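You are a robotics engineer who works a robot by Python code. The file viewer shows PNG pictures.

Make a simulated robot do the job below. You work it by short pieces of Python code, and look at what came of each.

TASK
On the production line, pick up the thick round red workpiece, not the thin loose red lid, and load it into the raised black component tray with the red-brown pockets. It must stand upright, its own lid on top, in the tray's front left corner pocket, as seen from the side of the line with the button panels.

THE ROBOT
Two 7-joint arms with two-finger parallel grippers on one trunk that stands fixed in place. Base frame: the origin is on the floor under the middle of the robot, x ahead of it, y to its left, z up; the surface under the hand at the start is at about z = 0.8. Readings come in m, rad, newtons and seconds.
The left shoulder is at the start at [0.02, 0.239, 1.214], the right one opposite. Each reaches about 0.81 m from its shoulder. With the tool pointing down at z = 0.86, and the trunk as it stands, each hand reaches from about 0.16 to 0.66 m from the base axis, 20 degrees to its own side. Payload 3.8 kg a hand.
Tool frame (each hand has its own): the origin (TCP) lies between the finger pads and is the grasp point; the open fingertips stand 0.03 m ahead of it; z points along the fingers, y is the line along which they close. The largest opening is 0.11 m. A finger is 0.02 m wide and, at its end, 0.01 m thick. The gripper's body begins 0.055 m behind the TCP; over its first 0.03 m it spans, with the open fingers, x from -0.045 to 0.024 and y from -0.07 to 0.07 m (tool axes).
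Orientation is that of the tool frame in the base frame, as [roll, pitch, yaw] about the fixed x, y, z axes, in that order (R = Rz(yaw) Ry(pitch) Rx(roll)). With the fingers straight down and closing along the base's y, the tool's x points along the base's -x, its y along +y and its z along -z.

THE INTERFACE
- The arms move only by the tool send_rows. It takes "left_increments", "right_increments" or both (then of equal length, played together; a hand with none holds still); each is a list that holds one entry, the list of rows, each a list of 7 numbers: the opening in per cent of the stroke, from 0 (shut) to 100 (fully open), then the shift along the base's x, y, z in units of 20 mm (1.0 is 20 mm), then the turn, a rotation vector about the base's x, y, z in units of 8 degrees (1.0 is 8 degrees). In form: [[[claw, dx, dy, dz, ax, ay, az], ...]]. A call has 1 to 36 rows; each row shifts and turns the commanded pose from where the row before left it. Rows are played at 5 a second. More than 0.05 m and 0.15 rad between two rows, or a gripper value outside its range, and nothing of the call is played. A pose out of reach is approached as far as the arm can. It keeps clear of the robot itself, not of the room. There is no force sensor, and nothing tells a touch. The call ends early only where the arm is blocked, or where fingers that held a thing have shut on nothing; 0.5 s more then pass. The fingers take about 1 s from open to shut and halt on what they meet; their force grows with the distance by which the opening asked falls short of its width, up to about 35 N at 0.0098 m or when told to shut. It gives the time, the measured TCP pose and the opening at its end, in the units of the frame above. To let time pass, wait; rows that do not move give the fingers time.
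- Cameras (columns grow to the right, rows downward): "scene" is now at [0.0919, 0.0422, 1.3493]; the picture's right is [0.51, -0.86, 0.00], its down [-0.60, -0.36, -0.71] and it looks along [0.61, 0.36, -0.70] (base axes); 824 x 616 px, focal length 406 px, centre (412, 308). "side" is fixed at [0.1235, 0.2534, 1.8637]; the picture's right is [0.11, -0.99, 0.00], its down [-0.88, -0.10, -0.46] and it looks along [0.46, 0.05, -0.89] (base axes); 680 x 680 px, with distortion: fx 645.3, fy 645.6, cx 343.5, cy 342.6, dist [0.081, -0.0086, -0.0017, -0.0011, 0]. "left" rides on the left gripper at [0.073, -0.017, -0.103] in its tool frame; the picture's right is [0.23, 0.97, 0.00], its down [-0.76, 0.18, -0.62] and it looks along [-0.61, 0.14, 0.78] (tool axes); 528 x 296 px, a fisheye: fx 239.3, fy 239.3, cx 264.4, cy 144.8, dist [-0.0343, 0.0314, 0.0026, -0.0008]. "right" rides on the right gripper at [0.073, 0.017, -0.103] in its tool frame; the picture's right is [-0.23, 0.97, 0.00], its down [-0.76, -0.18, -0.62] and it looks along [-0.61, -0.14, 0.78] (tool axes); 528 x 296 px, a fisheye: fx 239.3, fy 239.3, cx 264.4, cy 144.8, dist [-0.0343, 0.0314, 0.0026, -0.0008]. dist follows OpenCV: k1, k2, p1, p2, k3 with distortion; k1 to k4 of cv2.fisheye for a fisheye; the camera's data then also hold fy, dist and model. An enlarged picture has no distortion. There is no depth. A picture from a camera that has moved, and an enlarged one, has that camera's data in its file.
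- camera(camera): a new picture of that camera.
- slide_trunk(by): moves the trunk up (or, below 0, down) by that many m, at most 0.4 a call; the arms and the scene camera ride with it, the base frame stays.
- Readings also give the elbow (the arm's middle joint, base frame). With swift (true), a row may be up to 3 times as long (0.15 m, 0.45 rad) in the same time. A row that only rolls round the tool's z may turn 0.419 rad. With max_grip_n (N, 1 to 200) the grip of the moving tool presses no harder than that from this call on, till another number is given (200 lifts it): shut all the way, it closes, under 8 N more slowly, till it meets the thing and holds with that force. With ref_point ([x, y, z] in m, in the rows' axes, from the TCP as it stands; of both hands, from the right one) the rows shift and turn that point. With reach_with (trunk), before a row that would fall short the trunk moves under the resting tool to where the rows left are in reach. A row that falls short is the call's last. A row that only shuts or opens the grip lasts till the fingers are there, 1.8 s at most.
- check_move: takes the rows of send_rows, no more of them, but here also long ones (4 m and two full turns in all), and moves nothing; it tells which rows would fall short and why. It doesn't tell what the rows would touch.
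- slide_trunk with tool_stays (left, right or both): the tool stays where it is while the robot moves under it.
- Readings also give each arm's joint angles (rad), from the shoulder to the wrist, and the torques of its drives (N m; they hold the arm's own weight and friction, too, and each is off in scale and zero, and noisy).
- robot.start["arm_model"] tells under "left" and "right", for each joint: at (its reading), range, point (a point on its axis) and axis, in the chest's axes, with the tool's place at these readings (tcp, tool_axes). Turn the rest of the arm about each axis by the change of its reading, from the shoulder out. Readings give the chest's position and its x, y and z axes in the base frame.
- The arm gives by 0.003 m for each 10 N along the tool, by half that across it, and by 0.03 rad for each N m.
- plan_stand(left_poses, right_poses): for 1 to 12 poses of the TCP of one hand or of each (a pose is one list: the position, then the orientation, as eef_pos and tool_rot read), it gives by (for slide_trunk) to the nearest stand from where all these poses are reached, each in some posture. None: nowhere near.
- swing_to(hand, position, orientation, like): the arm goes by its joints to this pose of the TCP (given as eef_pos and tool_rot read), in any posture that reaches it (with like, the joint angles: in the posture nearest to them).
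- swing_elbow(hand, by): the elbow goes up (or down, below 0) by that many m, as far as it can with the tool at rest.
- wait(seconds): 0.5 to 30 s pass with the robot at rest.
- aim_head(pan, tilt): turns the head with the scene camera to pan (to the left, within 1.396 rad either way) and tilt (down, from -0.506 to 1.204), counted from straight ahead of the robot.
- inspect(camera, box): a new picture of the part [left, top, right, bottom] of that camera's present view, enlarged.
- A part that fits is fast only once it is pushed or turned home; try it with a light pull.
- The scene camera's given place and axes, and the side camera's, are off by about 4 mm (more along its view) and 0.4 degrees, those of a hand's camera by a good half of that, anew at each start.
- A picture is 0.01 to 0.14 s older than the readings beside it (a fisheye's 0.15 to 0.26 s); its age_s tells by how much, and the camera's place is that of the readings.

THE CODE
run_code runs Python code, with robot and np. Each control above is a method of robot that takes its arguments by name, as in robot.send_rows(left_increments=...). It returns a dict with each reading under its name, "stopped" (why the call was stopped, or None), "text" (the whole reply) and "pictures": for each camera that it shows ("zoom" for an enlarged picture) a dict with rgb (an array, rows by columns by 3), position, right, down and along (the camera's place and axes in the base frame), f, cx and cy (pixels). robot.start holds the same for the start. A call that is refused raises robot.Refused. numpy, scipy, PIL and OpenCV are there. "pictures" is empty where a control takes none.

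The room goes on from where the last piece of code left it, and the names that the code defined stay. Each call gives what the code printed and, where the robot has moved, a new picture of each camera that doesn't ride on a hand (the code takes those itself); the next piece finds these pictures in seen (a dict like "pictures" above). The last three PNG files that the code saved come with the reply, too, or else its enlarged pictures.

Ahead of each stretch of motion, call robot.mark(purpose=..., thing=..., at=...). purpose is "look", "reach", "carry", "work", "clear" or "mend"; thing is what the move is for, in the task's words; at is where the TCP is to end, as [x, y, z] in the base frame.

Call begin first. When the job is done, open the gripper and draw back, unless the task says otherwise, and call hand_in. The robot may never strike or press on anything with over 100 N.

Request:
begin()

```text
The code runs in /workdir/runs/start0.
t: 0.0
left_eef_pos: [0.1687, 0.6858, 1.0901]
left_tool_rot: [3.141, 0.001, 3.141]
left_finger_gap: 0.11
left_joint angles: [1.681, 0.482, 1.419, 1.599, 1.47, 1.669, 1.049]
left_joint torques: [7.67, -0.6, -6.46, -0.44, -0.07, 0.09, -0.12]
left_elbow: [0.2904, 0.4139, 1.2462]
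right_eef_pos: [0.419, 0.0503, 1.1474]
right_tool_rot: [3.141, -0.002, -3.141]
right_finger_gap: 0.1099
right_joint angles: [1.676, 0.052, -1.309, 1.428, -1.503, 1.848, -1.742]
right_joint torques: [15.56, 1.24, 7.48, 0.36, -0.03, 0.05, 0.09]
right_elbow: [0.3411, -0.2285, 1.2541]
trunk travel left (down, up): [-0.31, 0.26]
chest position: [-0.001, -0.0006, 1.2138]
chest axes: [[1.0, 0.0, 0.0], [0.0, 1.0, 0.0], [0.0, 0.0, 1.0]]
head pan, tilt: [0.538, 0.78]
at 0 s; pictures: scene, side
```

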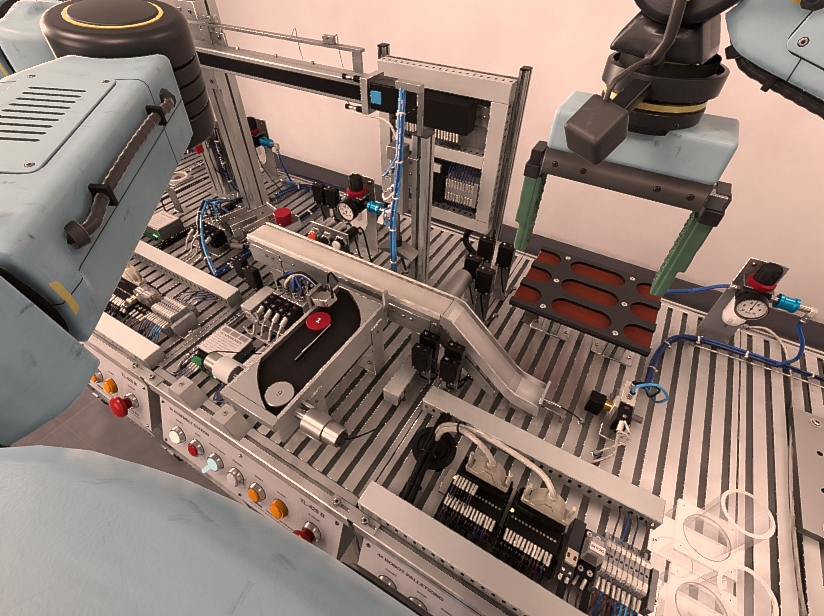

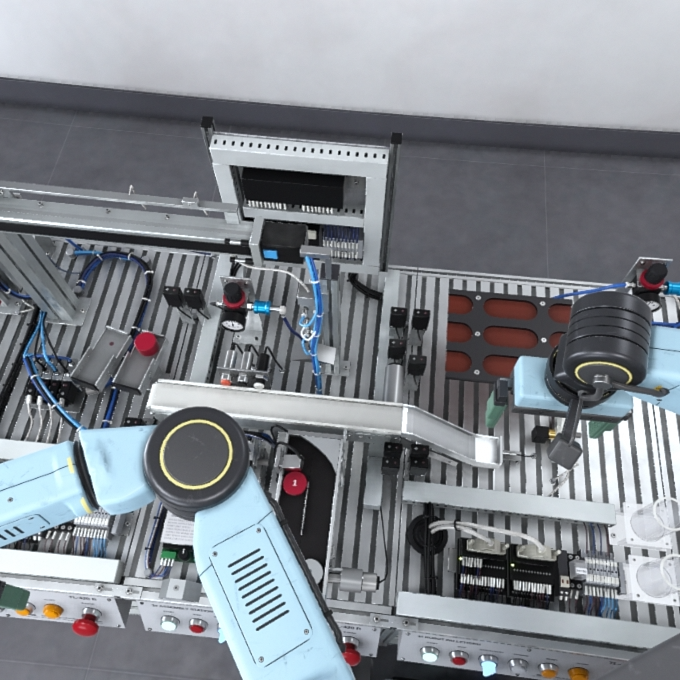

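```python
import pickle
from PIL import Image
S=robot.start
print(S.keys())
print(S['arm_model'])
for k,p in S['pictures'].items():
    print(k,{a:b for a,b in p.items() if a!='rgb'})
z1=robot.inspect(camera='side',box=[90,300,200,410])
z2=robot.inspect(camera='scene',box=[215,165,345,262])
z3=robot.inspect(camera='side',box=[425,270,585,430])
print(z1['text'])
for z in (z1,z2,z3):
    print({a:(b if a!='rgb' else b.shape) for a,b in z['pictures']['zoom'].items()})
```

```text
dict_keys(['stopped', 'text', 't', 'left_eef_pos', 'left_tool_rot', 'left_finger_gap', 'left_joint angles', 'left_joint torques', 'left_elbow', 'right_eef_pos', 'right_tool_rot', 'right_finger_gap', 'right_joint angles', 'right_joint torques', 'right_elbow', 'trunk travel left (down, up)', 'chest position', 'chest axes', 'head pan, tilt', 'pictures', 'arm_model'])
{'left': {'at': [1.68093, 0.48084, 1.41895, 1.59872, 1.47044, 1.66784, 1.04929], 'range': [[-1.15192, 2.96706], [-0.40143, 2.56563], [-2.56563, 2.56563], [0.03491, 2.51327], [-2.86234, 2.86234], [-2.00713, 2.00713], [-3.00197, 3.00197]], 'point': [[0.02, 0.1698, 0.0], [0.02, 0.2388, 0.0], [0.1052, 0.2835, 0.0094], [0.2902, 0.4139, 0.0344], [0.2687, 0.5105, 0.0466], [0.1684, 0.6851, 0.0663], [0.1684, 0.6852, 0.0113]], 'axis': [[0.0, -1.0, 0.0], [-0.1098, 0.0, 0.994], [-0.8812, -0.4625, -0.0974], [-0.039, -0.1342, 0.9902], [0.4955, -0.8631, -0.0974], [-0.8673, -0.4979, -0.0004], [-0.0001, -0.0007, 1.0]], 'slides': [False, False, False, False, False, False, False], 'tcp': [0.1684, 0.6852, -0.1237], 'tool_axes': [[-1.0, 0.0004, -0.0001], [0.0004, 1.0, 0.0007], [0.0001, 0.0007, -1.0]]}, 'right': {'at': [1.67569, 0.05166, -1.3097, 1.42733, -1.50203, 1.84865, -1.74271], 'range': [[-1.15192, 2.96706], [-0.40143, 2.56563], [-2.56563, 2.56563], [0.03491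, 2.51327], [-2.86234, 2.86234], [-2.00713, 2.00713], [-3.00197, 3.00197]], 'point': [[0.02, -0.1698, 0.0], [0.02, -0.2388, 0.0], [0.1161, -0.2438, 0.0101], [0.3409, -0.2269, 0.0415], [0.3855, -0.1423, 0.0695], [0.4188, 0.0495, 0.125], [0.4188, 0.0495, 0.07]], 'axis': [[0.0, -1.0, 0.0], [0.1047, 0.0, -0.9945], [0.9932, -0.0516, 0.1046], [-0.1144, -0.2578, 0.9594], [0.1644, 0.9475, 0.2742], [-0.9853, 0.1709, 0.0], [0.0, 0.0, -1.0]], 'slides': [False, False, False, False, False, False, False], 'tcp': [0.4188, 0.0495, -0.065], 'tool_axes': [[-1.0, -0.0001, 0.0], [-0.0001, 1.0, 0.0], [0.0, 0.0, -1.0]]}}
scene {'position': array([0.0919, 0.0422, 1.3493]), 'right': array([ 0.5117, -0.8592,  0.    ]), 'down': array([-0.6042, -0.3598, -0.7109]), 'along': array([ 0.6108,  0.3638, -0.7033]), 'f': 405.6, 'cx': 412.0, 'cy': 308.0, 'age_s': 0.031}
right {'position': array([0.3458, 0.0657, 1.2517]), 'right': array([ 2.251e-01,  9.744e-01, -3.000e-04]), 'down': array([ 0.7627, -0.176 ,  0.6223]), 'along': array([ 0.6063, -0.1403, -0.7828]), 'f': 239.3, 'cx': 264.4, 'cy': 144.8, 'fy': 239.3, 'dist': array([-0.0343,  0.0314,  0.0026, -0.0008]), 'model': 'fisheye', 'age_s': 0.203}
left {'position': array([0.0931, 0.6691, 1.1944]), 'right': array([-0.2276,  0.9737,  0.0019]), 'down': array([0.7615, 0.1767, 0.6236]), 'along': array([ 0.6068,  0.1433, -0.7818]), 'f': 239.3, 'cx': 264.4, 'cy': 144.8, 'fy': 239.3, 'dist': array([-0.0343,  0.0314,  0.0026, -0.0008]), 'model': 'fisheye', 'age_s': 0.169}
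side {'position': array([0.1235, 0.2534, 1.8637]), 'right': array([ 0.1125, -0.9936,  0.    ]), 'down': array([-0.8819, -0.0999, -0.4607]), 'along': array([ 0.4578,  0.0518, -0.8876]), 'f': 645.3, 'cx': 343.5, 'cy': 342.6, 'fy': 645.6, 'dist': array([ 0.081 , -0.0086, -0.0017, -0.0011,  0.    ]), 'model': 'radial', 'age_s': 0.051}
6.21 times; it has an f, cx and cy of its own
{'position': array([0.1235, 0.2534, 1.8637]), 'right': array([ 0.1125, -0.9936,  0.    ]), 'down': array([-0.8819, -0.0999, -0.4607]), 'along': array([ 0.4578,  0.0518, -0.8876]), 'f': 4010.2, 'cx': 1560.8, 'cy': 262.8, 'age_s': 0.051, 'rgb': (680, 680, 3)}
{'position': array([0.0919, 0.0422, 1.3493]), 'right': array([ 0.5117, -0.8592,  0.    ]), 'down': array([-0.6042, -0.3598, -0.7109]), 'along': array([ 0.6108,  0.3638, -0.7033]), 'f': 2571.1, 'cx': 1248.7, 'cy': 907.0, 'age_s': 0.031, 'rgb': (616, 824, 3)}
{'position': array([0.1235, 0.2534, 1.8637]), 'right': array([ 0.1125, -0.9936,  0.    ]), 'down': array([-0.8819, -0.0999, -0.4607]), 'along': array([ 0.4578,  0.0518, -0.8876]), 'f': 2749.3, 'cx': -343.0, 'cy': 308.2, 'age_s': 0.051, 'rgb': (680, 680, 3)}
at 0 s; pictures: 002_zoom.png, 003_zoom.png, 004_zoom.png
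```

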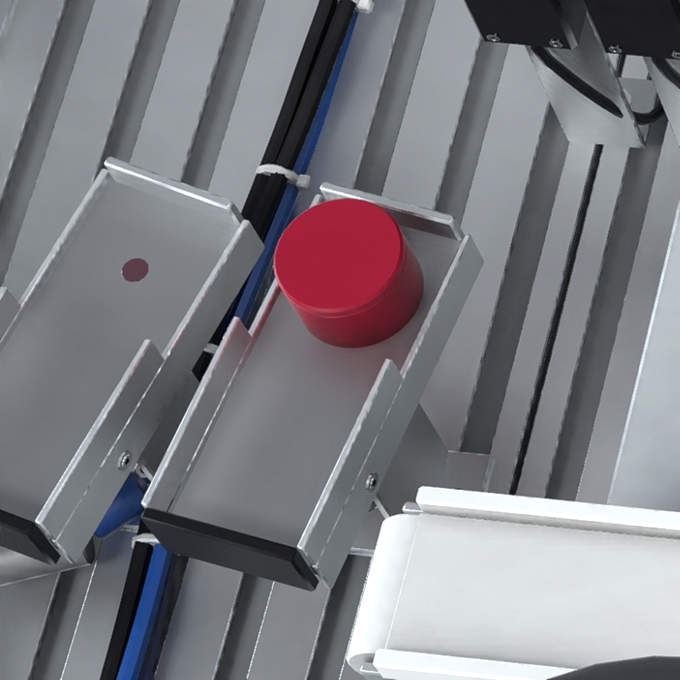

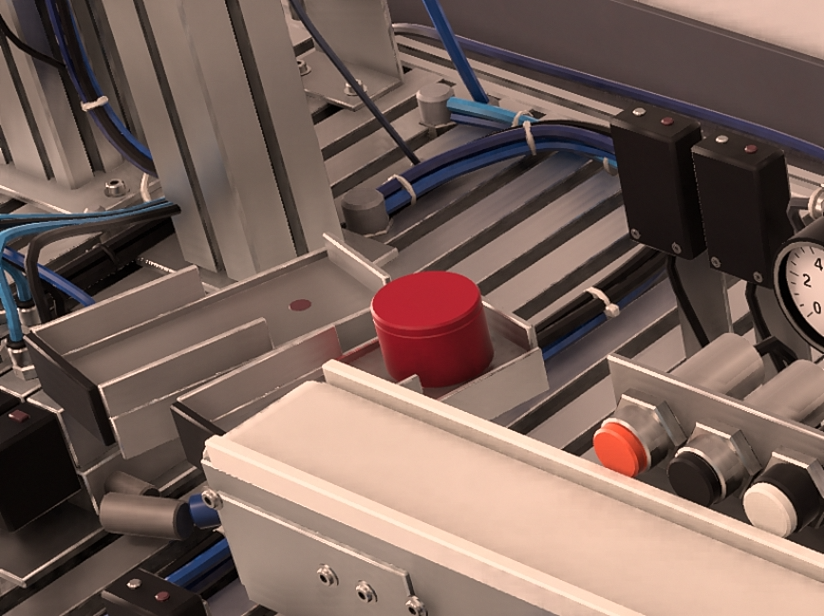

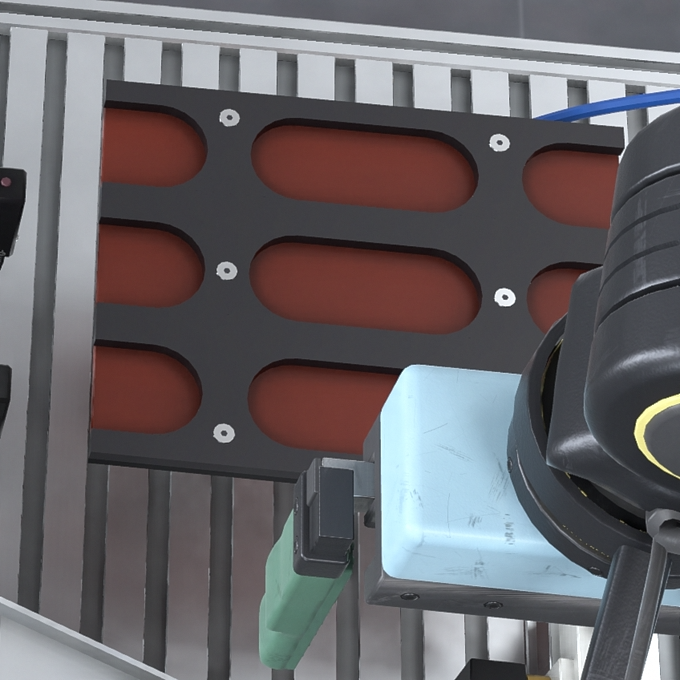

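```python
import cv2
def ray(p,u,v):
    f=p['f'];fy=p.get('fy',f)
    if 'dist' in p and p.get('dist') is not None:
        K=np.array([[f,0,p['cx']],[0,fy,p['cy']],[0,0,1.]])
        pt=np.array([[[u,v]]],float)
        if p['model']=='fisheye': x,y=cv2.fisheye.undistortPoints(pt,K,np.array(p['dist'],float))[0,0]
        else: x,y=cv2.undistortPoints(pt,K,np.array(p['dist'],float))[0,0]
    else: x=(u-p['cx'])/f;y=(v-p['cy'])/fy
    d=x*np.array(p['right'])+y*np.array(p['down'])+np.array(p['along'])
    return np.array(p['position'],float),d/np.linalg.norm(d)
def tri(*obs):
    A=np.zeros((3,3));b=np.zeros(3);R=[ray(*o) for o in obs]
    for o,d in R:
        M=np.eye(3)-np.outer(d,d);A+=M;b+=M@o
    x=np.linalg.solve(A,b)
    return x,[float(np.linalg.norm(np.cross(x-o,d)).round(4)) for o,d in R]
def onz(p,u,v,z):
    o,d=ray(p,u,v);return o+d*(z-o[2])/d[2]
def proj(p,X):
    X=np.atleast_2d(X)-np.array(p['position'])
    c=np.stack([X@np.array(p['right']),X@np.array(p['down']),X@np.array(p['along'])],1)
    f=p['f'];fy=p.get('fy',f)
    K=np.array([[f,0,p['cx']],[0,fy,p['cy']],[0,0,1.]])
    if p.get('dist') is not None:
        if p['model']=='fisheye': return cv2.fisheye.projectPoints(c[None],np.zeros(3),np.zeros(3),K,np.array(p['dist'],float))[0].reshape(-1,2)
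        return cv2.projectPoints(c,np.zeros(3),np.zeros(3),K,np.array(p['dist'],float))[0].reshape(-1,2)
    return np.stack([c[:,0]/c[:,2]*f+p['cx'],c[:,1]/c[:,2]*fy+p['cy']],1)
np.set_printoptions(precision=4,suppress=True)
Z1,Z2,Z3=[z['pictures']['zoom'] for z in (z1,z2,z3)]
print('top',tri((Z1,339,253),(Z2,426,299)))
print('spot',tri((Z1,135,270),(Z2,300,305)))
print('other chute end top L',tri((Z1,108,159),(Z2,326,235)))
print('other chute end top R',tri((Z1,232,203),(Z2,386,274)))
print('chute end top R',tri((Z1,453,219),(Z2,531,324)))
print('other chute right wall far top',tri((Z1,148,340),(Z2,266,319)))
print('other chute right wall near top',tri((Z1,38,521),(Z2,101,388)))
print('chute left wall far top',tri((Z1,237,318),(Z2,334,324)))
print('chute left wall near top',tri((Z1,145,503),(Z2,177,399)))
print('chute right wall far top',tri((Z1,389,360),(Z2,417,376)))
print('conv far wall left top',tri((Z1,420,489),(Z2,325,362)))
z4=robot.inspect(camera='scene',box=[490,235,670,370]);Z4=z4['pictures']['zoom']
for k in('left','right'):
    Image.fromarray(S['pictures'][k]['rgb']).resize((1056,592),Image.LANCZOS).save(k+'.png')
Image.fromarray(Z4['rgb']).save('z4.png')
```

```text
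top (array([0.5795, 0.6365, 0.9093]), [0.0025, 0.0025])
spot (array([0.5785, 0.6991, 0.8879]), [0.0023, 0.0023])
other chute end top L (array([0.607 , 0.7124, 0.8961]), [0.0027, 0.0027])
other chute end top R (array([0.5965, 0.6739, 0.8982]), [0.0026, 0.0026])
chute end top R (array([0.5993, 0.6132, 0.8969]), [0.0025, 0.0025])
other chute right wall far top (array([0.5525, 0.6836, 0.9011]), [0.0019, 0.0019])
other chute right wall near top (array([0.4974, 0.6976, 0.9015]), [0.0021, 0.0021])
chute left wall far top (array([0.5611, 0.6615, 0.9018]), [0.0022, 0.0022])
chute left wall near top (array([0.5047, 0.6709, 0.9026]), [0.0026, 0.0026])
chute right wall far top (array([0.5536, 0.6184, 0.9009]), [0.0024, 0.0024])
conv far wall left top (array([0.4973, 0.5841, 0.9487]), [0.0031, 0.0031])
at 0 s; pictures: left.png, right.png, z4.png
```

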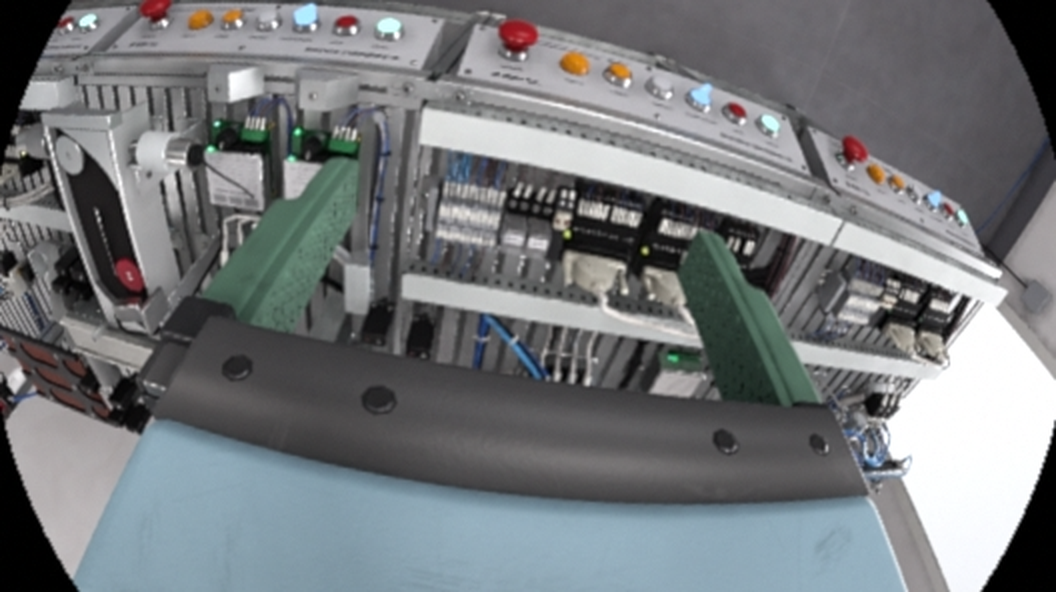

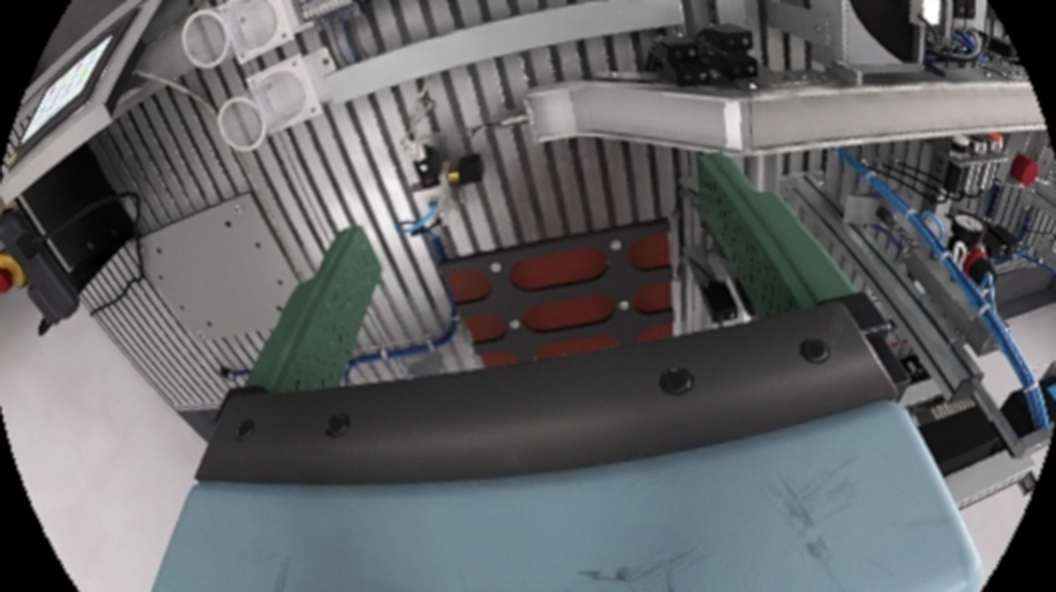

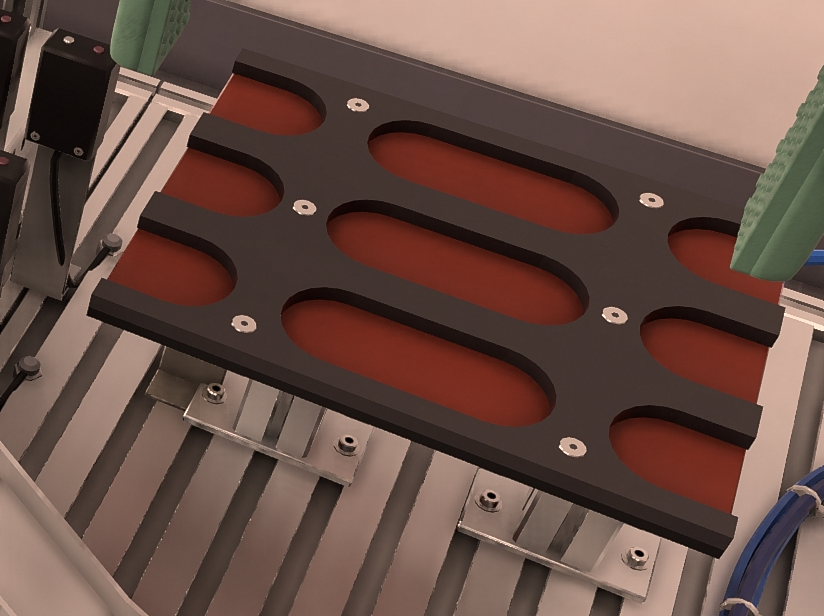

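```python
def blob(p,u,v,r=20,th=None):
    im=p['rgb'].astype(float)[int(v)-r:int(v)+r+1,int(u)-r:int(u)+r+1]
    g=im[...,1]
    t=th or (np.median(g)+g.max())/2
    m=(g>t).astype(np.uint8)
    cs,_=cv2.findContours(m,cv2.RETR_EXTERNAL,cv2.CHAIN_APPROX_NONE)
    c=max(cs,key=cv2.contourArea);M=cv2.moments(c)
    return (p,int(u)-r+M['m10']/M['m00'],int(v)-r+M['m01']/M['m00'])
scr={'BL':((229,117),(357,104)),'ML':((226,271),(304,207)),'FL':((223,433),(243,323)),'BR':((499,143),(651,200)),'MR':((504,297),(614,315))}
SC={}
for k,(a,b) in scr.items():
    oa=blob(Z3,*a,r=16);ob=blob(Z4,*b,r=18);SC[k]=(oa,ob)
    print(k,oa[1:],ob[1:],tri(oa,ob))
print('FL corner',tri((Z3,88,457),(Z4,91,295)))
print('BL corner',tri((Z3,107,80),(Z4,241,48)))
zt=tri(*SC['FL'])[0][2]
for n,(u,v) in {'open far':(94,339),'open near':(91,428),'apex':(202,391),'far':(150,345),'near':(150,433)}.items(): print(n,onz(Z3,u,v,zt))
for n,(u,v) in {'open far':(140,211),'open near':(102,279),'apex':(236,268)}.items(): print(n,onz(Z4,u,v,zt))
print('diam',onz(Z1,274,255,.909)-onz(Z1,404,252,.909), np.linalg.norm(onz(Z2,371,305,.909)-onz(Z2,482,294,.909)))
z5=robot.inspect(camera='scene',box=[130,0,450,280]);Z5=z5['pictures']['zoom']
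z6=robot.inspect(camera='side',box=[0,150,340,490]);Z6=z6['pictures']['zoom']
z7=robot.inspect(camera='side',box=[240,200,520,480]);Z7=z7['pictures']['zoom']
```

```text
BL (229.11063218390805, 117.16666666666666) (357.5365418894831, 104.33778966131908) (array([0.7249, 0.0933, 0.9108]), [0.0051, 0.0051])
ML (226.29446640316206, 270.29249011857706) (304.10764662212324, 206.74684484038605) (array([0.6536, 0.0933, 0.9116]), [0.0051, 0.0051])
FL (223.62412587412587, 432.756993006993) (243.5725561627201, 323.14268366727384) (array([0.5823, 0.0931, 0.9128]), [0.005, 0.005])
BR (499.14208754208755, 142.2949494949495) (650.8154761904761, 199.69940476190476) (array([ 0.7278, -0.0152,  0.9074]), [0.0055, 0.0055])
MR (504.5818070818071, 296.90048840048837) (614.1284848484848, 314.69454545454545) (array([ 0.6565, -0.0152,  0.908 ]), [0.0055, 0.0055])
FL corner (array([0.5657, 0.143 , 0.9151]), [0.0038, 0.0038])
BL corner (array([0.7358, 0.1432, 0.9123]), [0.0052, 0.0052])
open far [0.6196 0.1392 0.9128]
open near [0.5815 0.1388 0.9128]
apex [0.6019 0.0971 0.9128]
far [0.6195 0.1175 0.9128]
near [0.5819 0.1164 0.9128]
open far [0.6155 0.1472 0.9128]
open near [0.5746 0.146  0.9128]
apex [0.6037 0.108  0.9128]
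diam [-0.0048  0.0345  0.    ] 0.03464475993157496
at 0 s; pictures: 006_zoom.png, 007_zoom.png, 008_zoom.png
```

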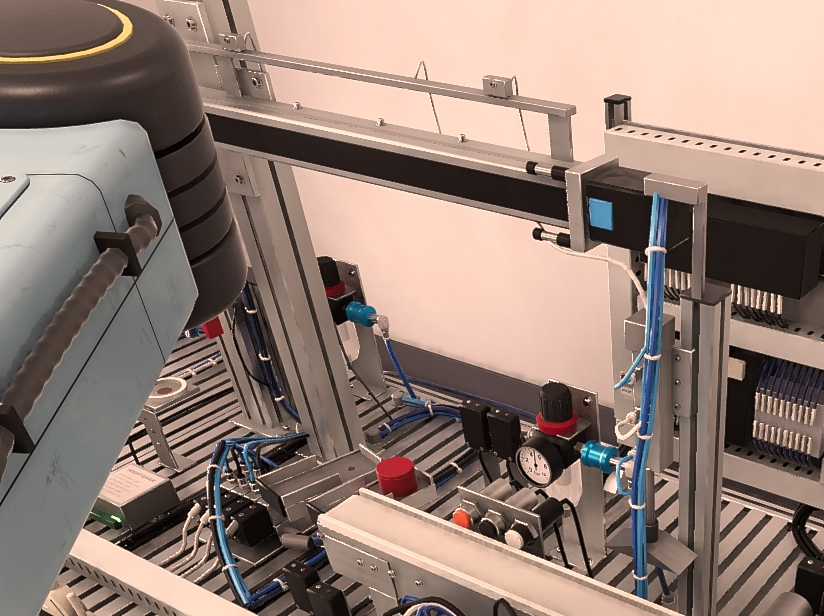

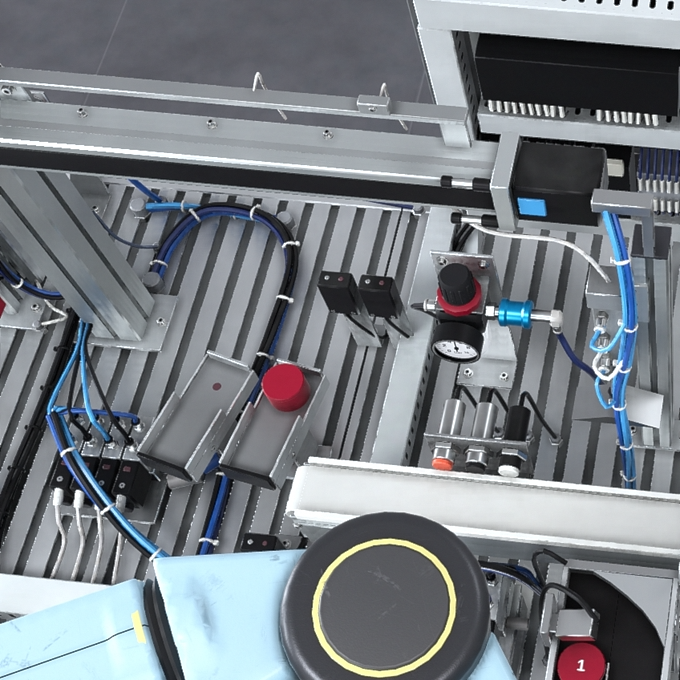

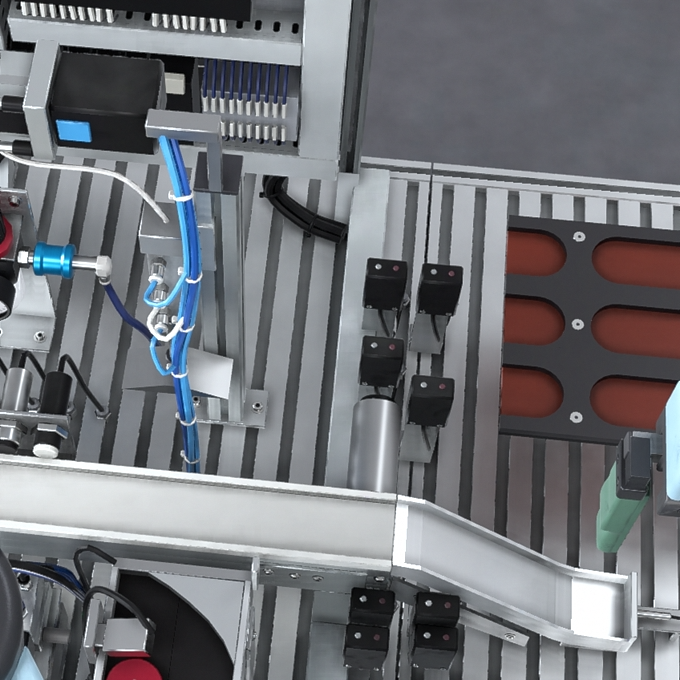

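```python
def zoom(c,box): return robot.inspect(camera=c,box=[int(b) for b in box])['pictures']['zoom']
R1=zoom('right',[210,100,360,190])
R2=zoom('right',[428,50,528,120])
L1=zoom('left',[0,110,160,220])
print('gantry blue sq',tri((Z5,601,214),(Z6,531,207)))
print('bumper top',tri((Z5,530,168),(Z6,443,182)))
print('bumper low',tri((Z5,536,234),(Z6,453,218)))
print('bracket L',tri((Z5,645,177),(Z7,147,122)))
print('bracket R',tri((Z5,699,188),(Z7,219,125)))
print('bolt1',tri((Z5,461,137),(Z6,328,132)))
print('bolt2',tri((Z5,380,121),(Z6,211,123)))
print('bolt3',tri((Z5,296,104),(Z6,82,112)))
print('endplate top near',tri((Z5,567,170),(Z6,492,172)))
print('gauge',tri((Z5,535,466),(Z6,456,349)))
print('reg top',tri((Z5,556,388),(Z6,454,274)))
```

```text
gantry blue sq (array([0.6082, 0.4082, 1.1541]), [0.002, 0.002])
bumper top (array([0.6081, 0.4639, 1.1736]), [0.0017, 0.0017])
bumper low (array([0.6079, 0.4641, 1.1325]), [0.0022, 0.0022])
bracket L (array([0.5963, 0.3644, 1.1854]), [0.0029, 0.0029])
bracket R (array([0.5989, 0.3274, 1.1843]), [0.0036, 0.0036])
bolt1 (array([0.6374, 0.5474, 1.1756]), [0.0024, 0.0024])
bolt2 (array([0.636 , 0.6255, 1.1766]), [0.0015, 0.0015])
bolt3 (array([0.6343, 0.7124, 1.1783]), [0.0013, 0.0013])
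endplate top near (array([0.6154, 0.4352, 1.1757]), [0.0049, 0.0049])
gauge (array([0.6093, 0.4927, 0.9393]), [0.0031, 0.0031])
reg top (array([0.6475, 0.4928, 0.9939]), [0.0023, 0.0023])
at 0 s; pictures: 009_zoom.png, 010_zoom.png, 011_zoom.png
```

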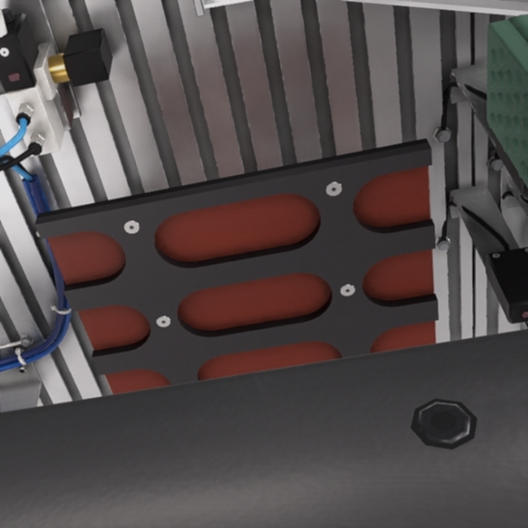

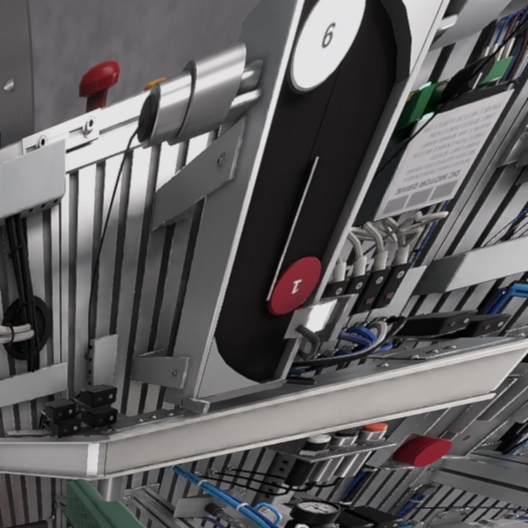

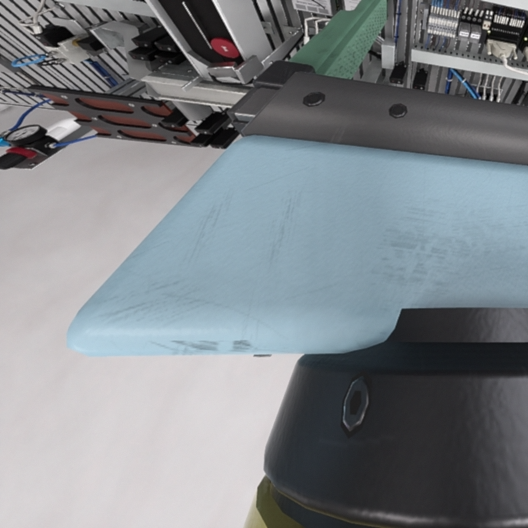

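```python
P0=S['pictures']
def zat(c,X,half=None,base=None):
    p=(base or P0)[c];h,w=p['rgb'].shape[:2]
    u,v=proj(p,np.array(X))[0]
    hw=half or {'scene':68,'side':56,'left':22,'right':22}[c]
    hh=hw*(616/824) if c=='scene' else hw
    if not(0<u<w and 0<v<h): return None
    l=np.clip(u-hw,0,w-2*hw);t=np.clip(v-hh,0,h-2*hh)
    try: return zoom(c,[l,t,l+2*hw,t+2*hh])
    except robot.Refused as e: print(c,e);return None
def crop(p,uv,r=100,s=2):
    u,v=[int(round(a)) for a in uv]
    im=cv2.copyMakeBorder(p['rgb'],600,600,600,600,cv2.BORDER_CONSTANT)
    c=im[v-r+600:v+r+600,u-r+600:u+r+600]
    if c.shape[:2]!=(2*r,2*r): c=np.zeros((2*r,2*r,3),np.uint8)
    return cv2.resize(c,None,fx=s,fy=s,interpolation=cv2.INTER_CUBIC),(u-r,v-r)
LM={'lid1':tri((P0['scene'],318,320),(P0['side'],295,483))[0],
    'orange':tri((Z2,616,451),(Z6,442,465))[0],
    'wp':np.array([.5795,.6365,.9093]),
    'disc6':tri((P0['scene'],279,393),(R2,328,36))[0],
    'rtip':np.array([.419,.0503+.058,1.1174]),
    'rtip2':np.array([.419,.0503-.058,1.1174]),
    'redbtn':tri((P0['scene'],193,450),(P0['side'],197,627))[0],
    'grnbtn':tri((P0['scene'],175,437),(P0['side'],168,624))[0],
    'orbtn':tri((P0['scene'],109,386),(P0['side'],53,611))[0]}
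print(LM)
ZZ={};OFF={};rows=[]
for n,X in LM.items():
    row=[]
    for c in('scene','side','left','right'):
        z=zat(c,X)
        if z is None: row.append(np.zeros((400,400,3),np.uint8));continue
        ZZ[n,c]=z;im,OFF[n,c]=crop(z,proj(z,X)[0]);im=im.copy();cv2.putText(im,n+' '+c,(5,20),0,.6,(0,255,0),2);row.append(im)
    rows.append(np.hstack(row))
for i in range(3): Image.fromarray(np.vstack(rows[3*i:3*i+3])).save(f'm{i}.png')
```

```text
{'lid1': array([0.3622, 0.3525, 0.9409]), 'orange': array([0.5013, 0.4802, 0.9528]), 'wp': array([0.5795, 0.6365, 0.9093]), 'disc6': array([0.2474, 0.3201, 0.9266]), 'rtip': array([0.419 , 0.1083, 1.1174]), 'rtip2': array([ 0.419 , -0.0077,  1.1174]), 'redbtn': array([0.1733, 0.4916, 0.7389]), 'grnbtn': array([0.1734, 0.5388, 0.7346]), 'orbtn': array([0.1751, 0.72  , 0.7411])}
at 0 s; pictures: m0.png, m1.png, m2.png
```

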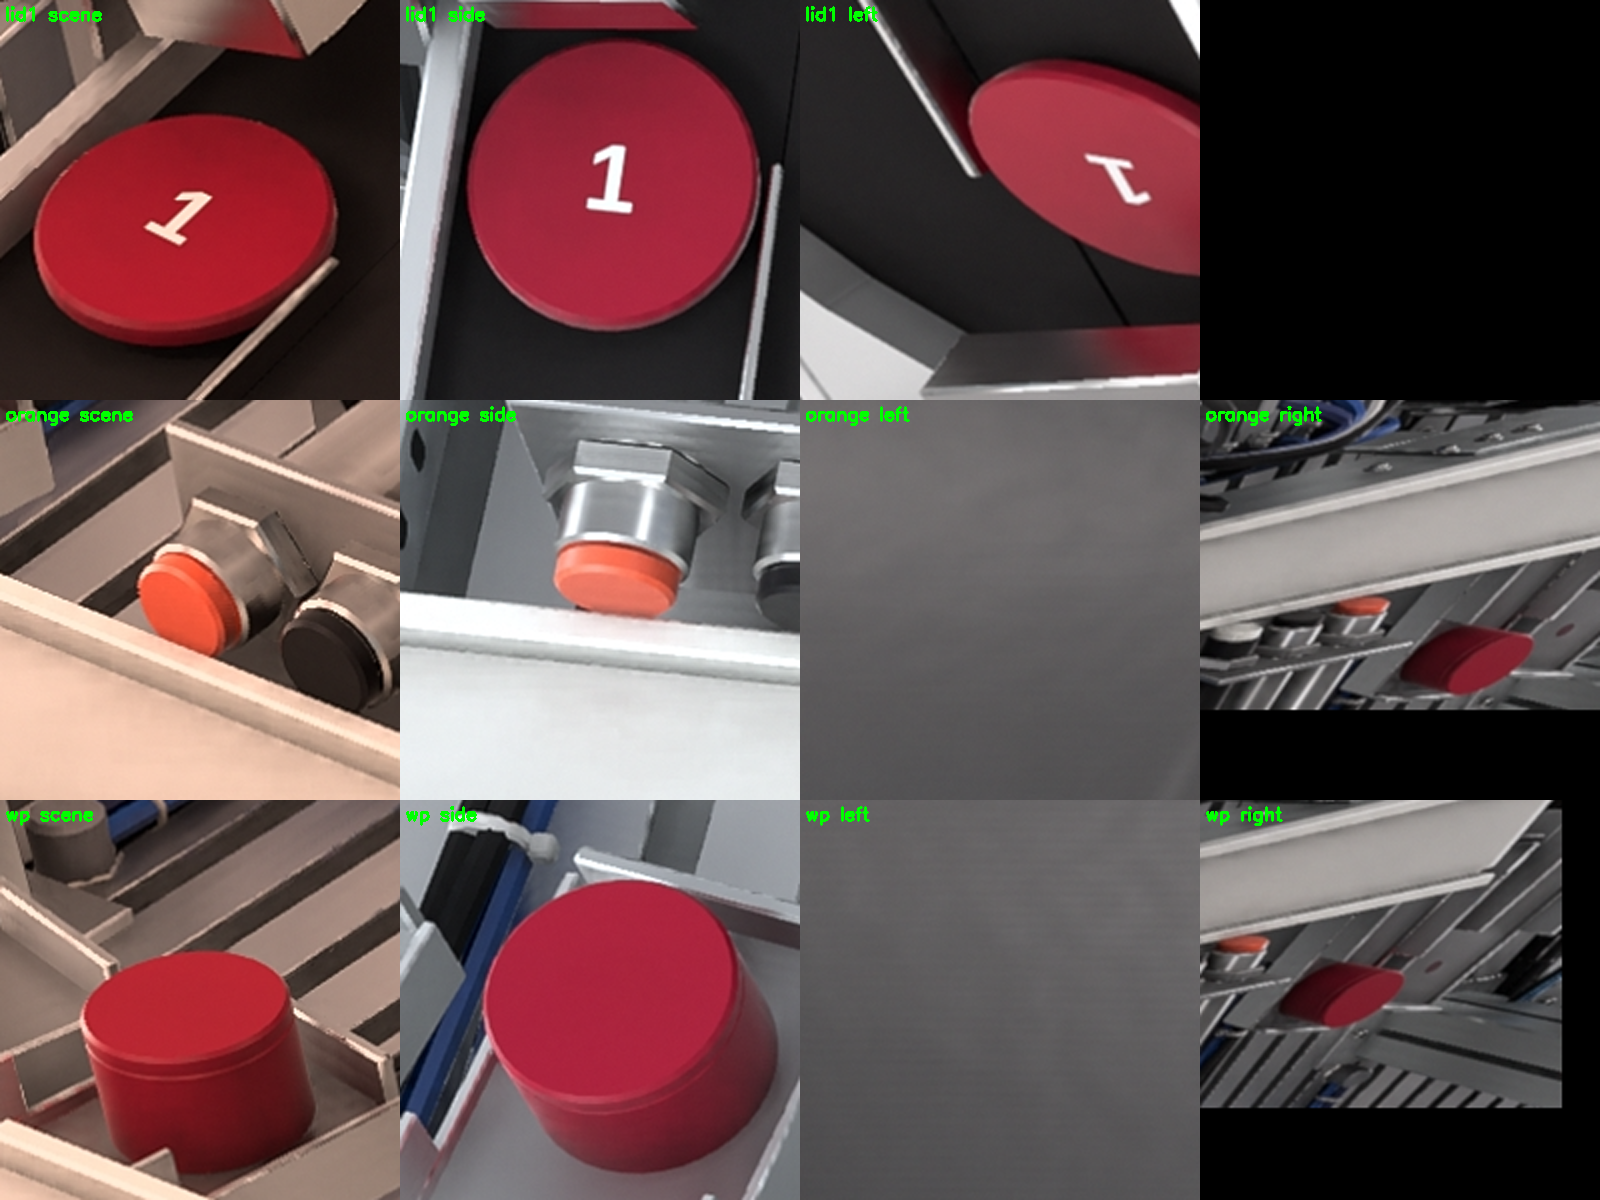

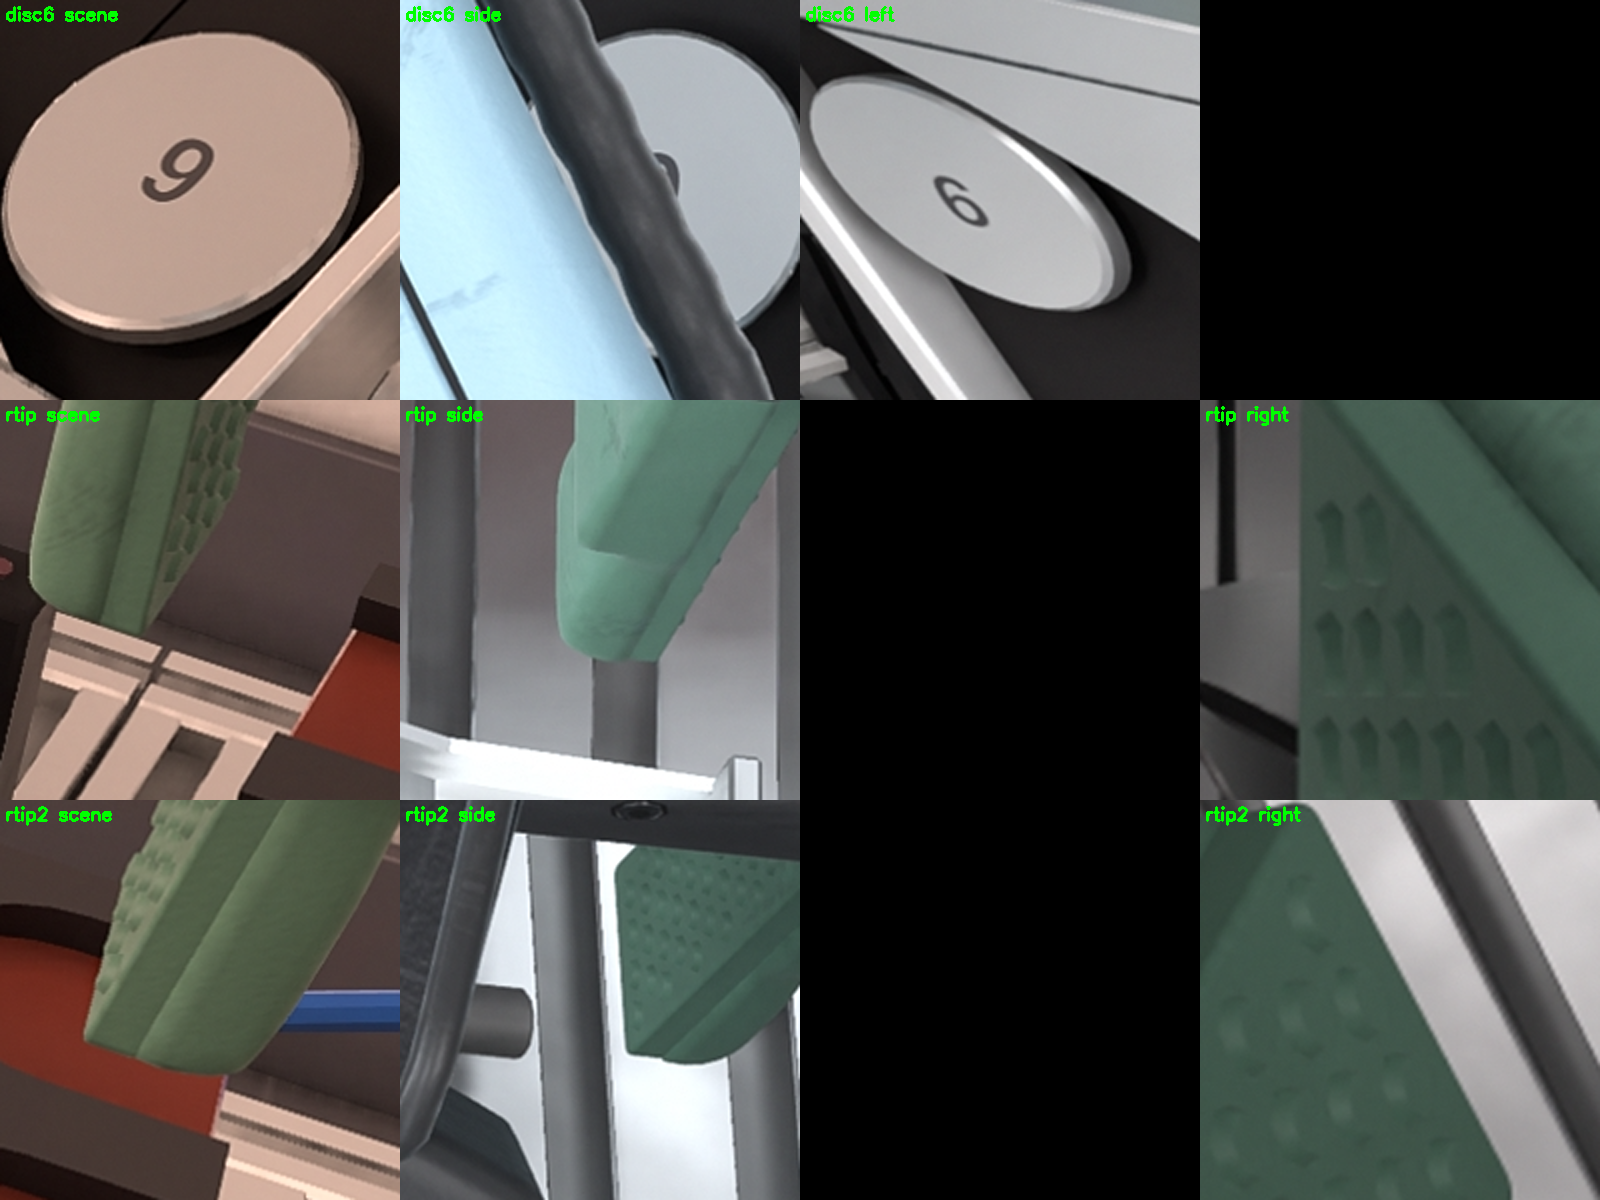

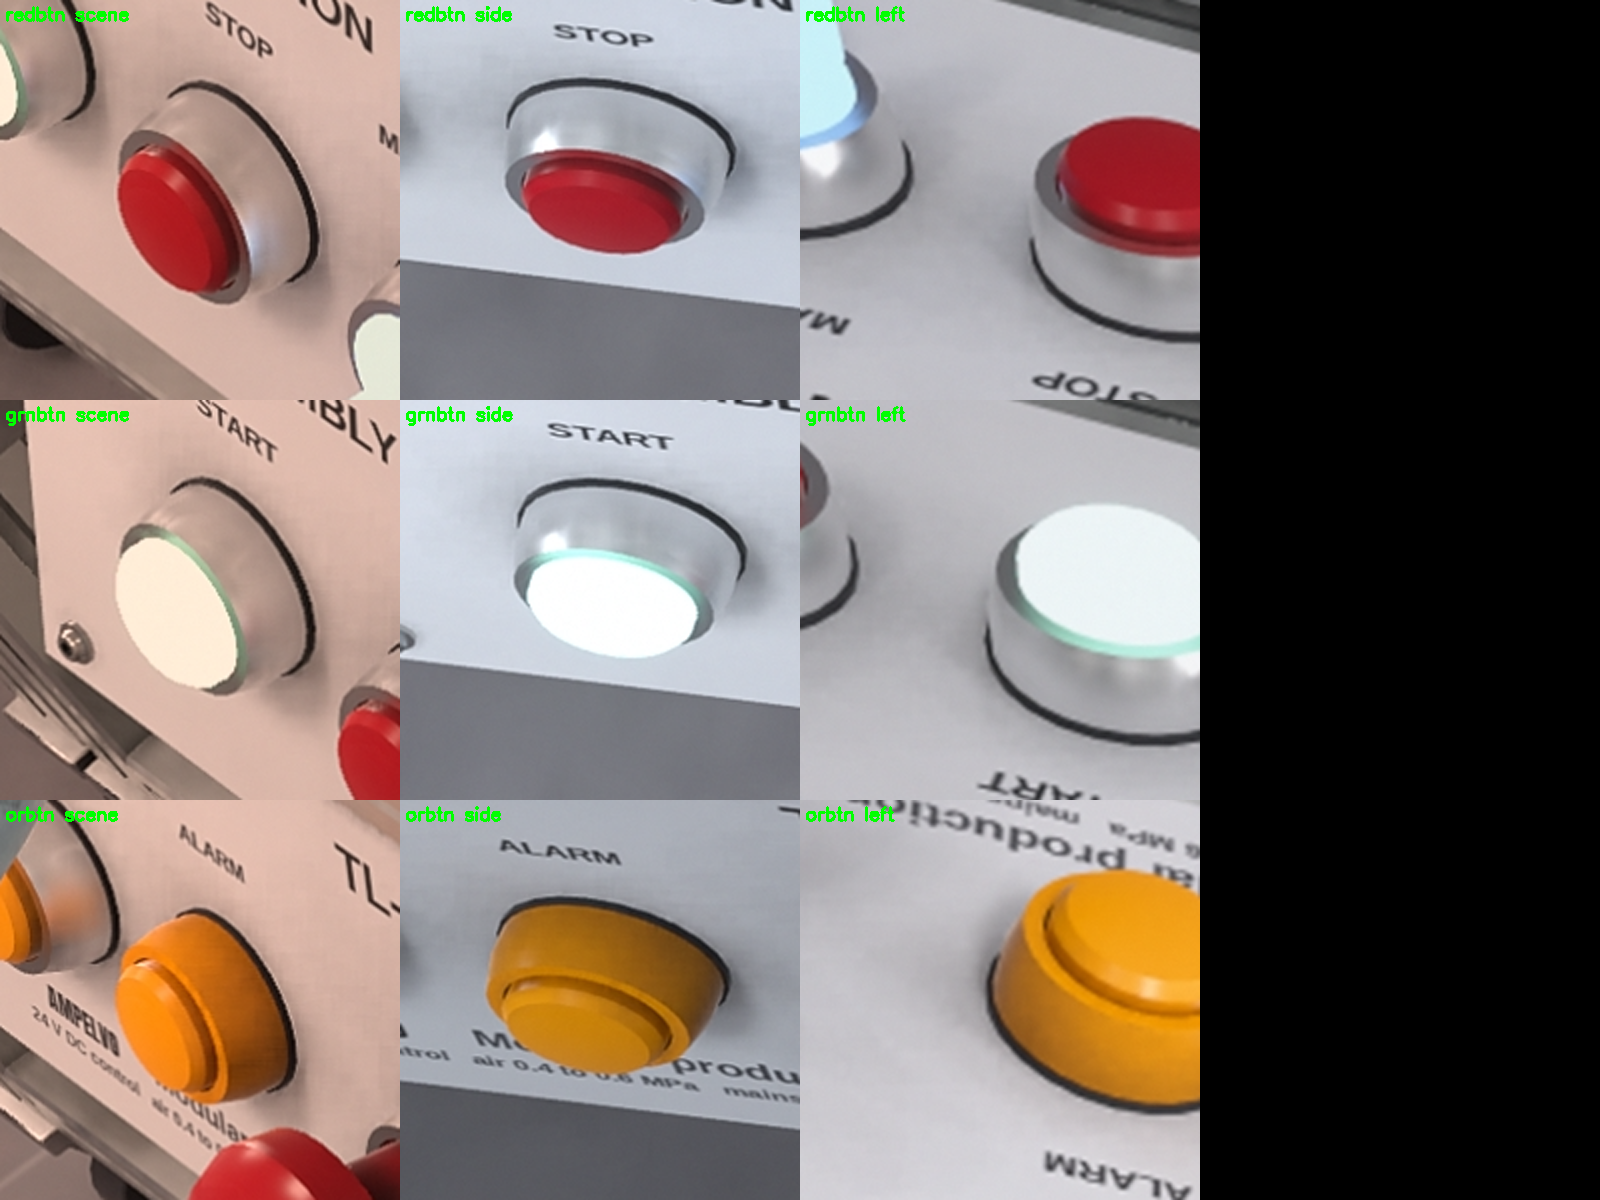

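```python
from scipy.optimize import least_squares
from scipy.spatial.transform import Rotation as Rot
OBS=[]  # name, cam, pic, u, v, sigma(rad)
def addm(name,key,c,x,y,s=None):
    o=OFF[key,c];OBS.append((name,c,ZZ[key,c],o[0]+(x%400-.5)/2,o[1]+(y%400-.5)/2,s or {'scene':.0006,'side':.0004,'left':.001,'right':.001}[c]))
def add(name,c,p,u,v,s=None): OBS.append((name,c,p,u,v,s or {'scene':.0006,'side':.0004,'left':.001,'right':.001}[c]))
addm('one','lid1','scene',181,246);addm('one','lid1','side',632,213);addm('one','lid1','left',1085,154)
addm('rail','lid1','scene',335,260);addm('rail','lid1','side',777,166);addm('rail','lid1','left',975,175);add('rail','right',R2,270,299,.003)
addm('orange','orange','scene',181,612);addm('orange','orange','side',616,591);addm('orange','orange','right',1362,604,.002)
addm('wp','wp','scene',186,1002);addm('wp','wp','side',610,989);addm('wp','wp','right',1359,997,.002)
add('spot','side',Z1,135,270);add('spot','scene',Z2,300,305);addm('spot','wp','right',1433,966,.002)
addm('six','disc6','scene',178,171);addm('six','disc6','left',961,201);add('six','right',R2,328,36,.003)
addm('tipA','rtip','scene',143,635);addm('tipA','rtip','side',658,660)
addm('tipB','rtip2','scene',84,1040);addm('tipB','rtip2','side',625,1053)
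addm('red','redbtn','scene',168,228);addm('red','redbtn','side',602,216);addm('red','redbtn','left',1149,163,.002)
addm('grn','grnbtn','scene',177,612);addm('grn','grnbtn','side',612,606);addm('grn','grnbtn','left',1122,574,.002)
addm('O','redbtn','scene',246,35);addm('O','redbtn','side',614,37);addm('O','redbtn','left',1083,384)
addm('T','grnbtn','scene',272,447);addm('T','grnbtn','side',662,435);addm('T','grnbtn','left',994,788)
addm('or','orbtn','scene',153,1030);addm('or','orbtn','side',579,1037);addm('or','orbtn','left',1148,922,.003)
for k,(oa,ob) in SC.items(): add(k,'side',*oa);add(k,'scene',*ob)
add('FR','scene',*blob(Z4,572,447,18))
for k,uv in {'FL':(334,188),'ML':(348,290),'FR':(132,227),'MR':(163,321)}.items(): add(k,'right',*blob(R1,*uv,r=12))
add('b1','scene',Z5,461,137,.0015);add('b1','side',Z6,328,132,.001)
add('b3','scene',Z5,296,104,.0015);add('b3','side',Z6,82,112,.001)
add('bs','scene',Z5,601,214,.0015);add('bs','side',Z6,531,207,.001)
CAMS=['scene','side','left','right']
def corr(p,e):
    A=np.stack([p['right'],p['down'],p['along']],1)
    q={k:v for k,v in p.items()};q['position']=p['position']+A@e[:3]
    B=A@Rot.from_rotvec(e[3:]).as_matrix();q['right'],q['down'],q['along']=B.T
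    return q
def bundle(extra=None):
    names=sorted({o[0] for o in OBS});X0=[tri(*[o[2:5] for o in OBS if o[0]==n])[0] for n in names]
    pre=[]
    for n,c,p,u,v,s in OBS:
        A=np.stack([p['right'],p['down'],p['along']],1);o,d=ray(p,u,v);pre.append((names.index(n),CAMS.index(c),A,o,np.linalg.solve(A,d),s))
    sg=np.array([[.003,.003,.005,.005,.005,.005]]*2+[[.0018,.0018,.0025,.003,.003,.003]]*2)
    def f(x):
        E=x[:24].reshape(4,6);X=x[24:].reshape(-1,3);r=[];Rs=Rot.from_rotvec(E[:,3:]).as_matrix()
        for i,c,A,o,dc,s in pre:
            w=X[i]-o-A@E[c,:3];r+=list(np.cross(w/np.linalg.norm(w),A@Rs[c]@dc)/s)
        D=dict(zip(names,X))
        r+=list((E/sg).ravel())
        r+=list((D['tipA']-[.419-.008,.05+.055,1.1178])/[.003,.001,.002])+list((D['tipA']-D['tipB']-[0,.11,0])/[.0005,.001,.0005])
        r+=[(D[k][2]-D['FL'][2])/.0003 for k in('ML','BL','FR','MR','BR')]
        if extra: r+=extra(D)
        return np.array(r)
    s=least_squares(f,np.r_[np.zeros(24),np.ravel(X0)],x_scale=.001)
    C=np.sqrt(np.diag(np.linalg.inv(s.jac.T@s.jac)))
    for j,o in enumerate(OBS):
        e=np.linalg.norm(s.fun[3*j:3*j+3])
        if e>2: print('res',o[0],o[1],round(e,1))
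    print('cost',s.cost)
    return dict(zip(CAMS,s.x[:24].reshape(4,6))),dict(zip(names,s.x[24:].reshape(-1,3))),dict(zip(names,C[24:].reshape(-1,3)))
E,D,SD=bundle()
print(E)
for k in D: print(k,D[k],SD[k])
```

```text
cost 10.743279584285341
{'scene': array([ 0.0017,  0.0001, -0.0027, -0.0064,  0.0058, -0.0056]), 'side': array([ 0.0004, -0.0005,  0.0018, -0.0035, -0.0027,  0.0032]), 'left': array([-0.0006, -0.0012,  0.0019, -0.0002, -0.0004,  0.0024]), 'right': array([ 0.0004,  0.0004, -0.0004, -0.0013,  0.0033,  0.0005])}
BL [0.7243 0.0909 0.9076] [0.0025 0.0012 0.0021]
BR [ 0.7242 -0.0173  0.9076] [0.0025 0.0014 0.0021]
FL [0.5832 0.0907 0.9076] [0.002  0.0011 0.0021]
FR [ 0.583  -0.0175  0.9076] [0.0021 0.0013 0.0021]
ML [0.6537 0.0908 0.9076] [0.0022 0.0012 0.0021]
MR [ 0.6537 -0.0174  0.9076] [0.0023 0.0013 0.0021]
O [0.1905 0.4985 0.7341] [0.0016 0.0015 0.0026]
T [0.1912 0.5387 0.7345] [0.0016 0.0016 0.0027]
b1 [0.6412 0.5494 1.1692] [0.0026 0.0021 0.0023]
b3 [0.6397 0.7177 1.1699] [0.0029 0.0029 0.0027]
bs [0.6105 0.4087 1.149 ] [0.0023 0.0015 0.0021]
grn [0.1713 0.5463 0.7123] [0.0017 0.0017 0.0029]
one [0.3623 0.3523 0.9266] [0.0015 0.0011 0.0018]
or [0.1694 0.7363 0.714 ] [0.0018 0.0024 0.0034]
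orange [0.5049 0.4832 0.9411] [0.0018 0.0015 0.0021]
rail [0.37   0.3357 0.9264] [0.0015 0.0011 0.0018]
red [0.1698 0.4999 0.7132] [0.0017 0.0016 0.0028]
six [0.2471 0.3169 0.9266] [0.0014 0.0011 0.0018]
spot [0.5856 0.7072 0.8718] [0.0023 0.0024 0.0029]
tipA [0.4098 0.1053 1.119 ] [0.0014 0.0008 0.0013]
tipB [ 0.4097 -0.0061  1.1189] [0.0015 0.001  0.0014]
wp [0.5855 0.6427 0.8953] [0.0022 0.0021 0.0026]
at 0 s; pictures: none, as the robot has not moved
```

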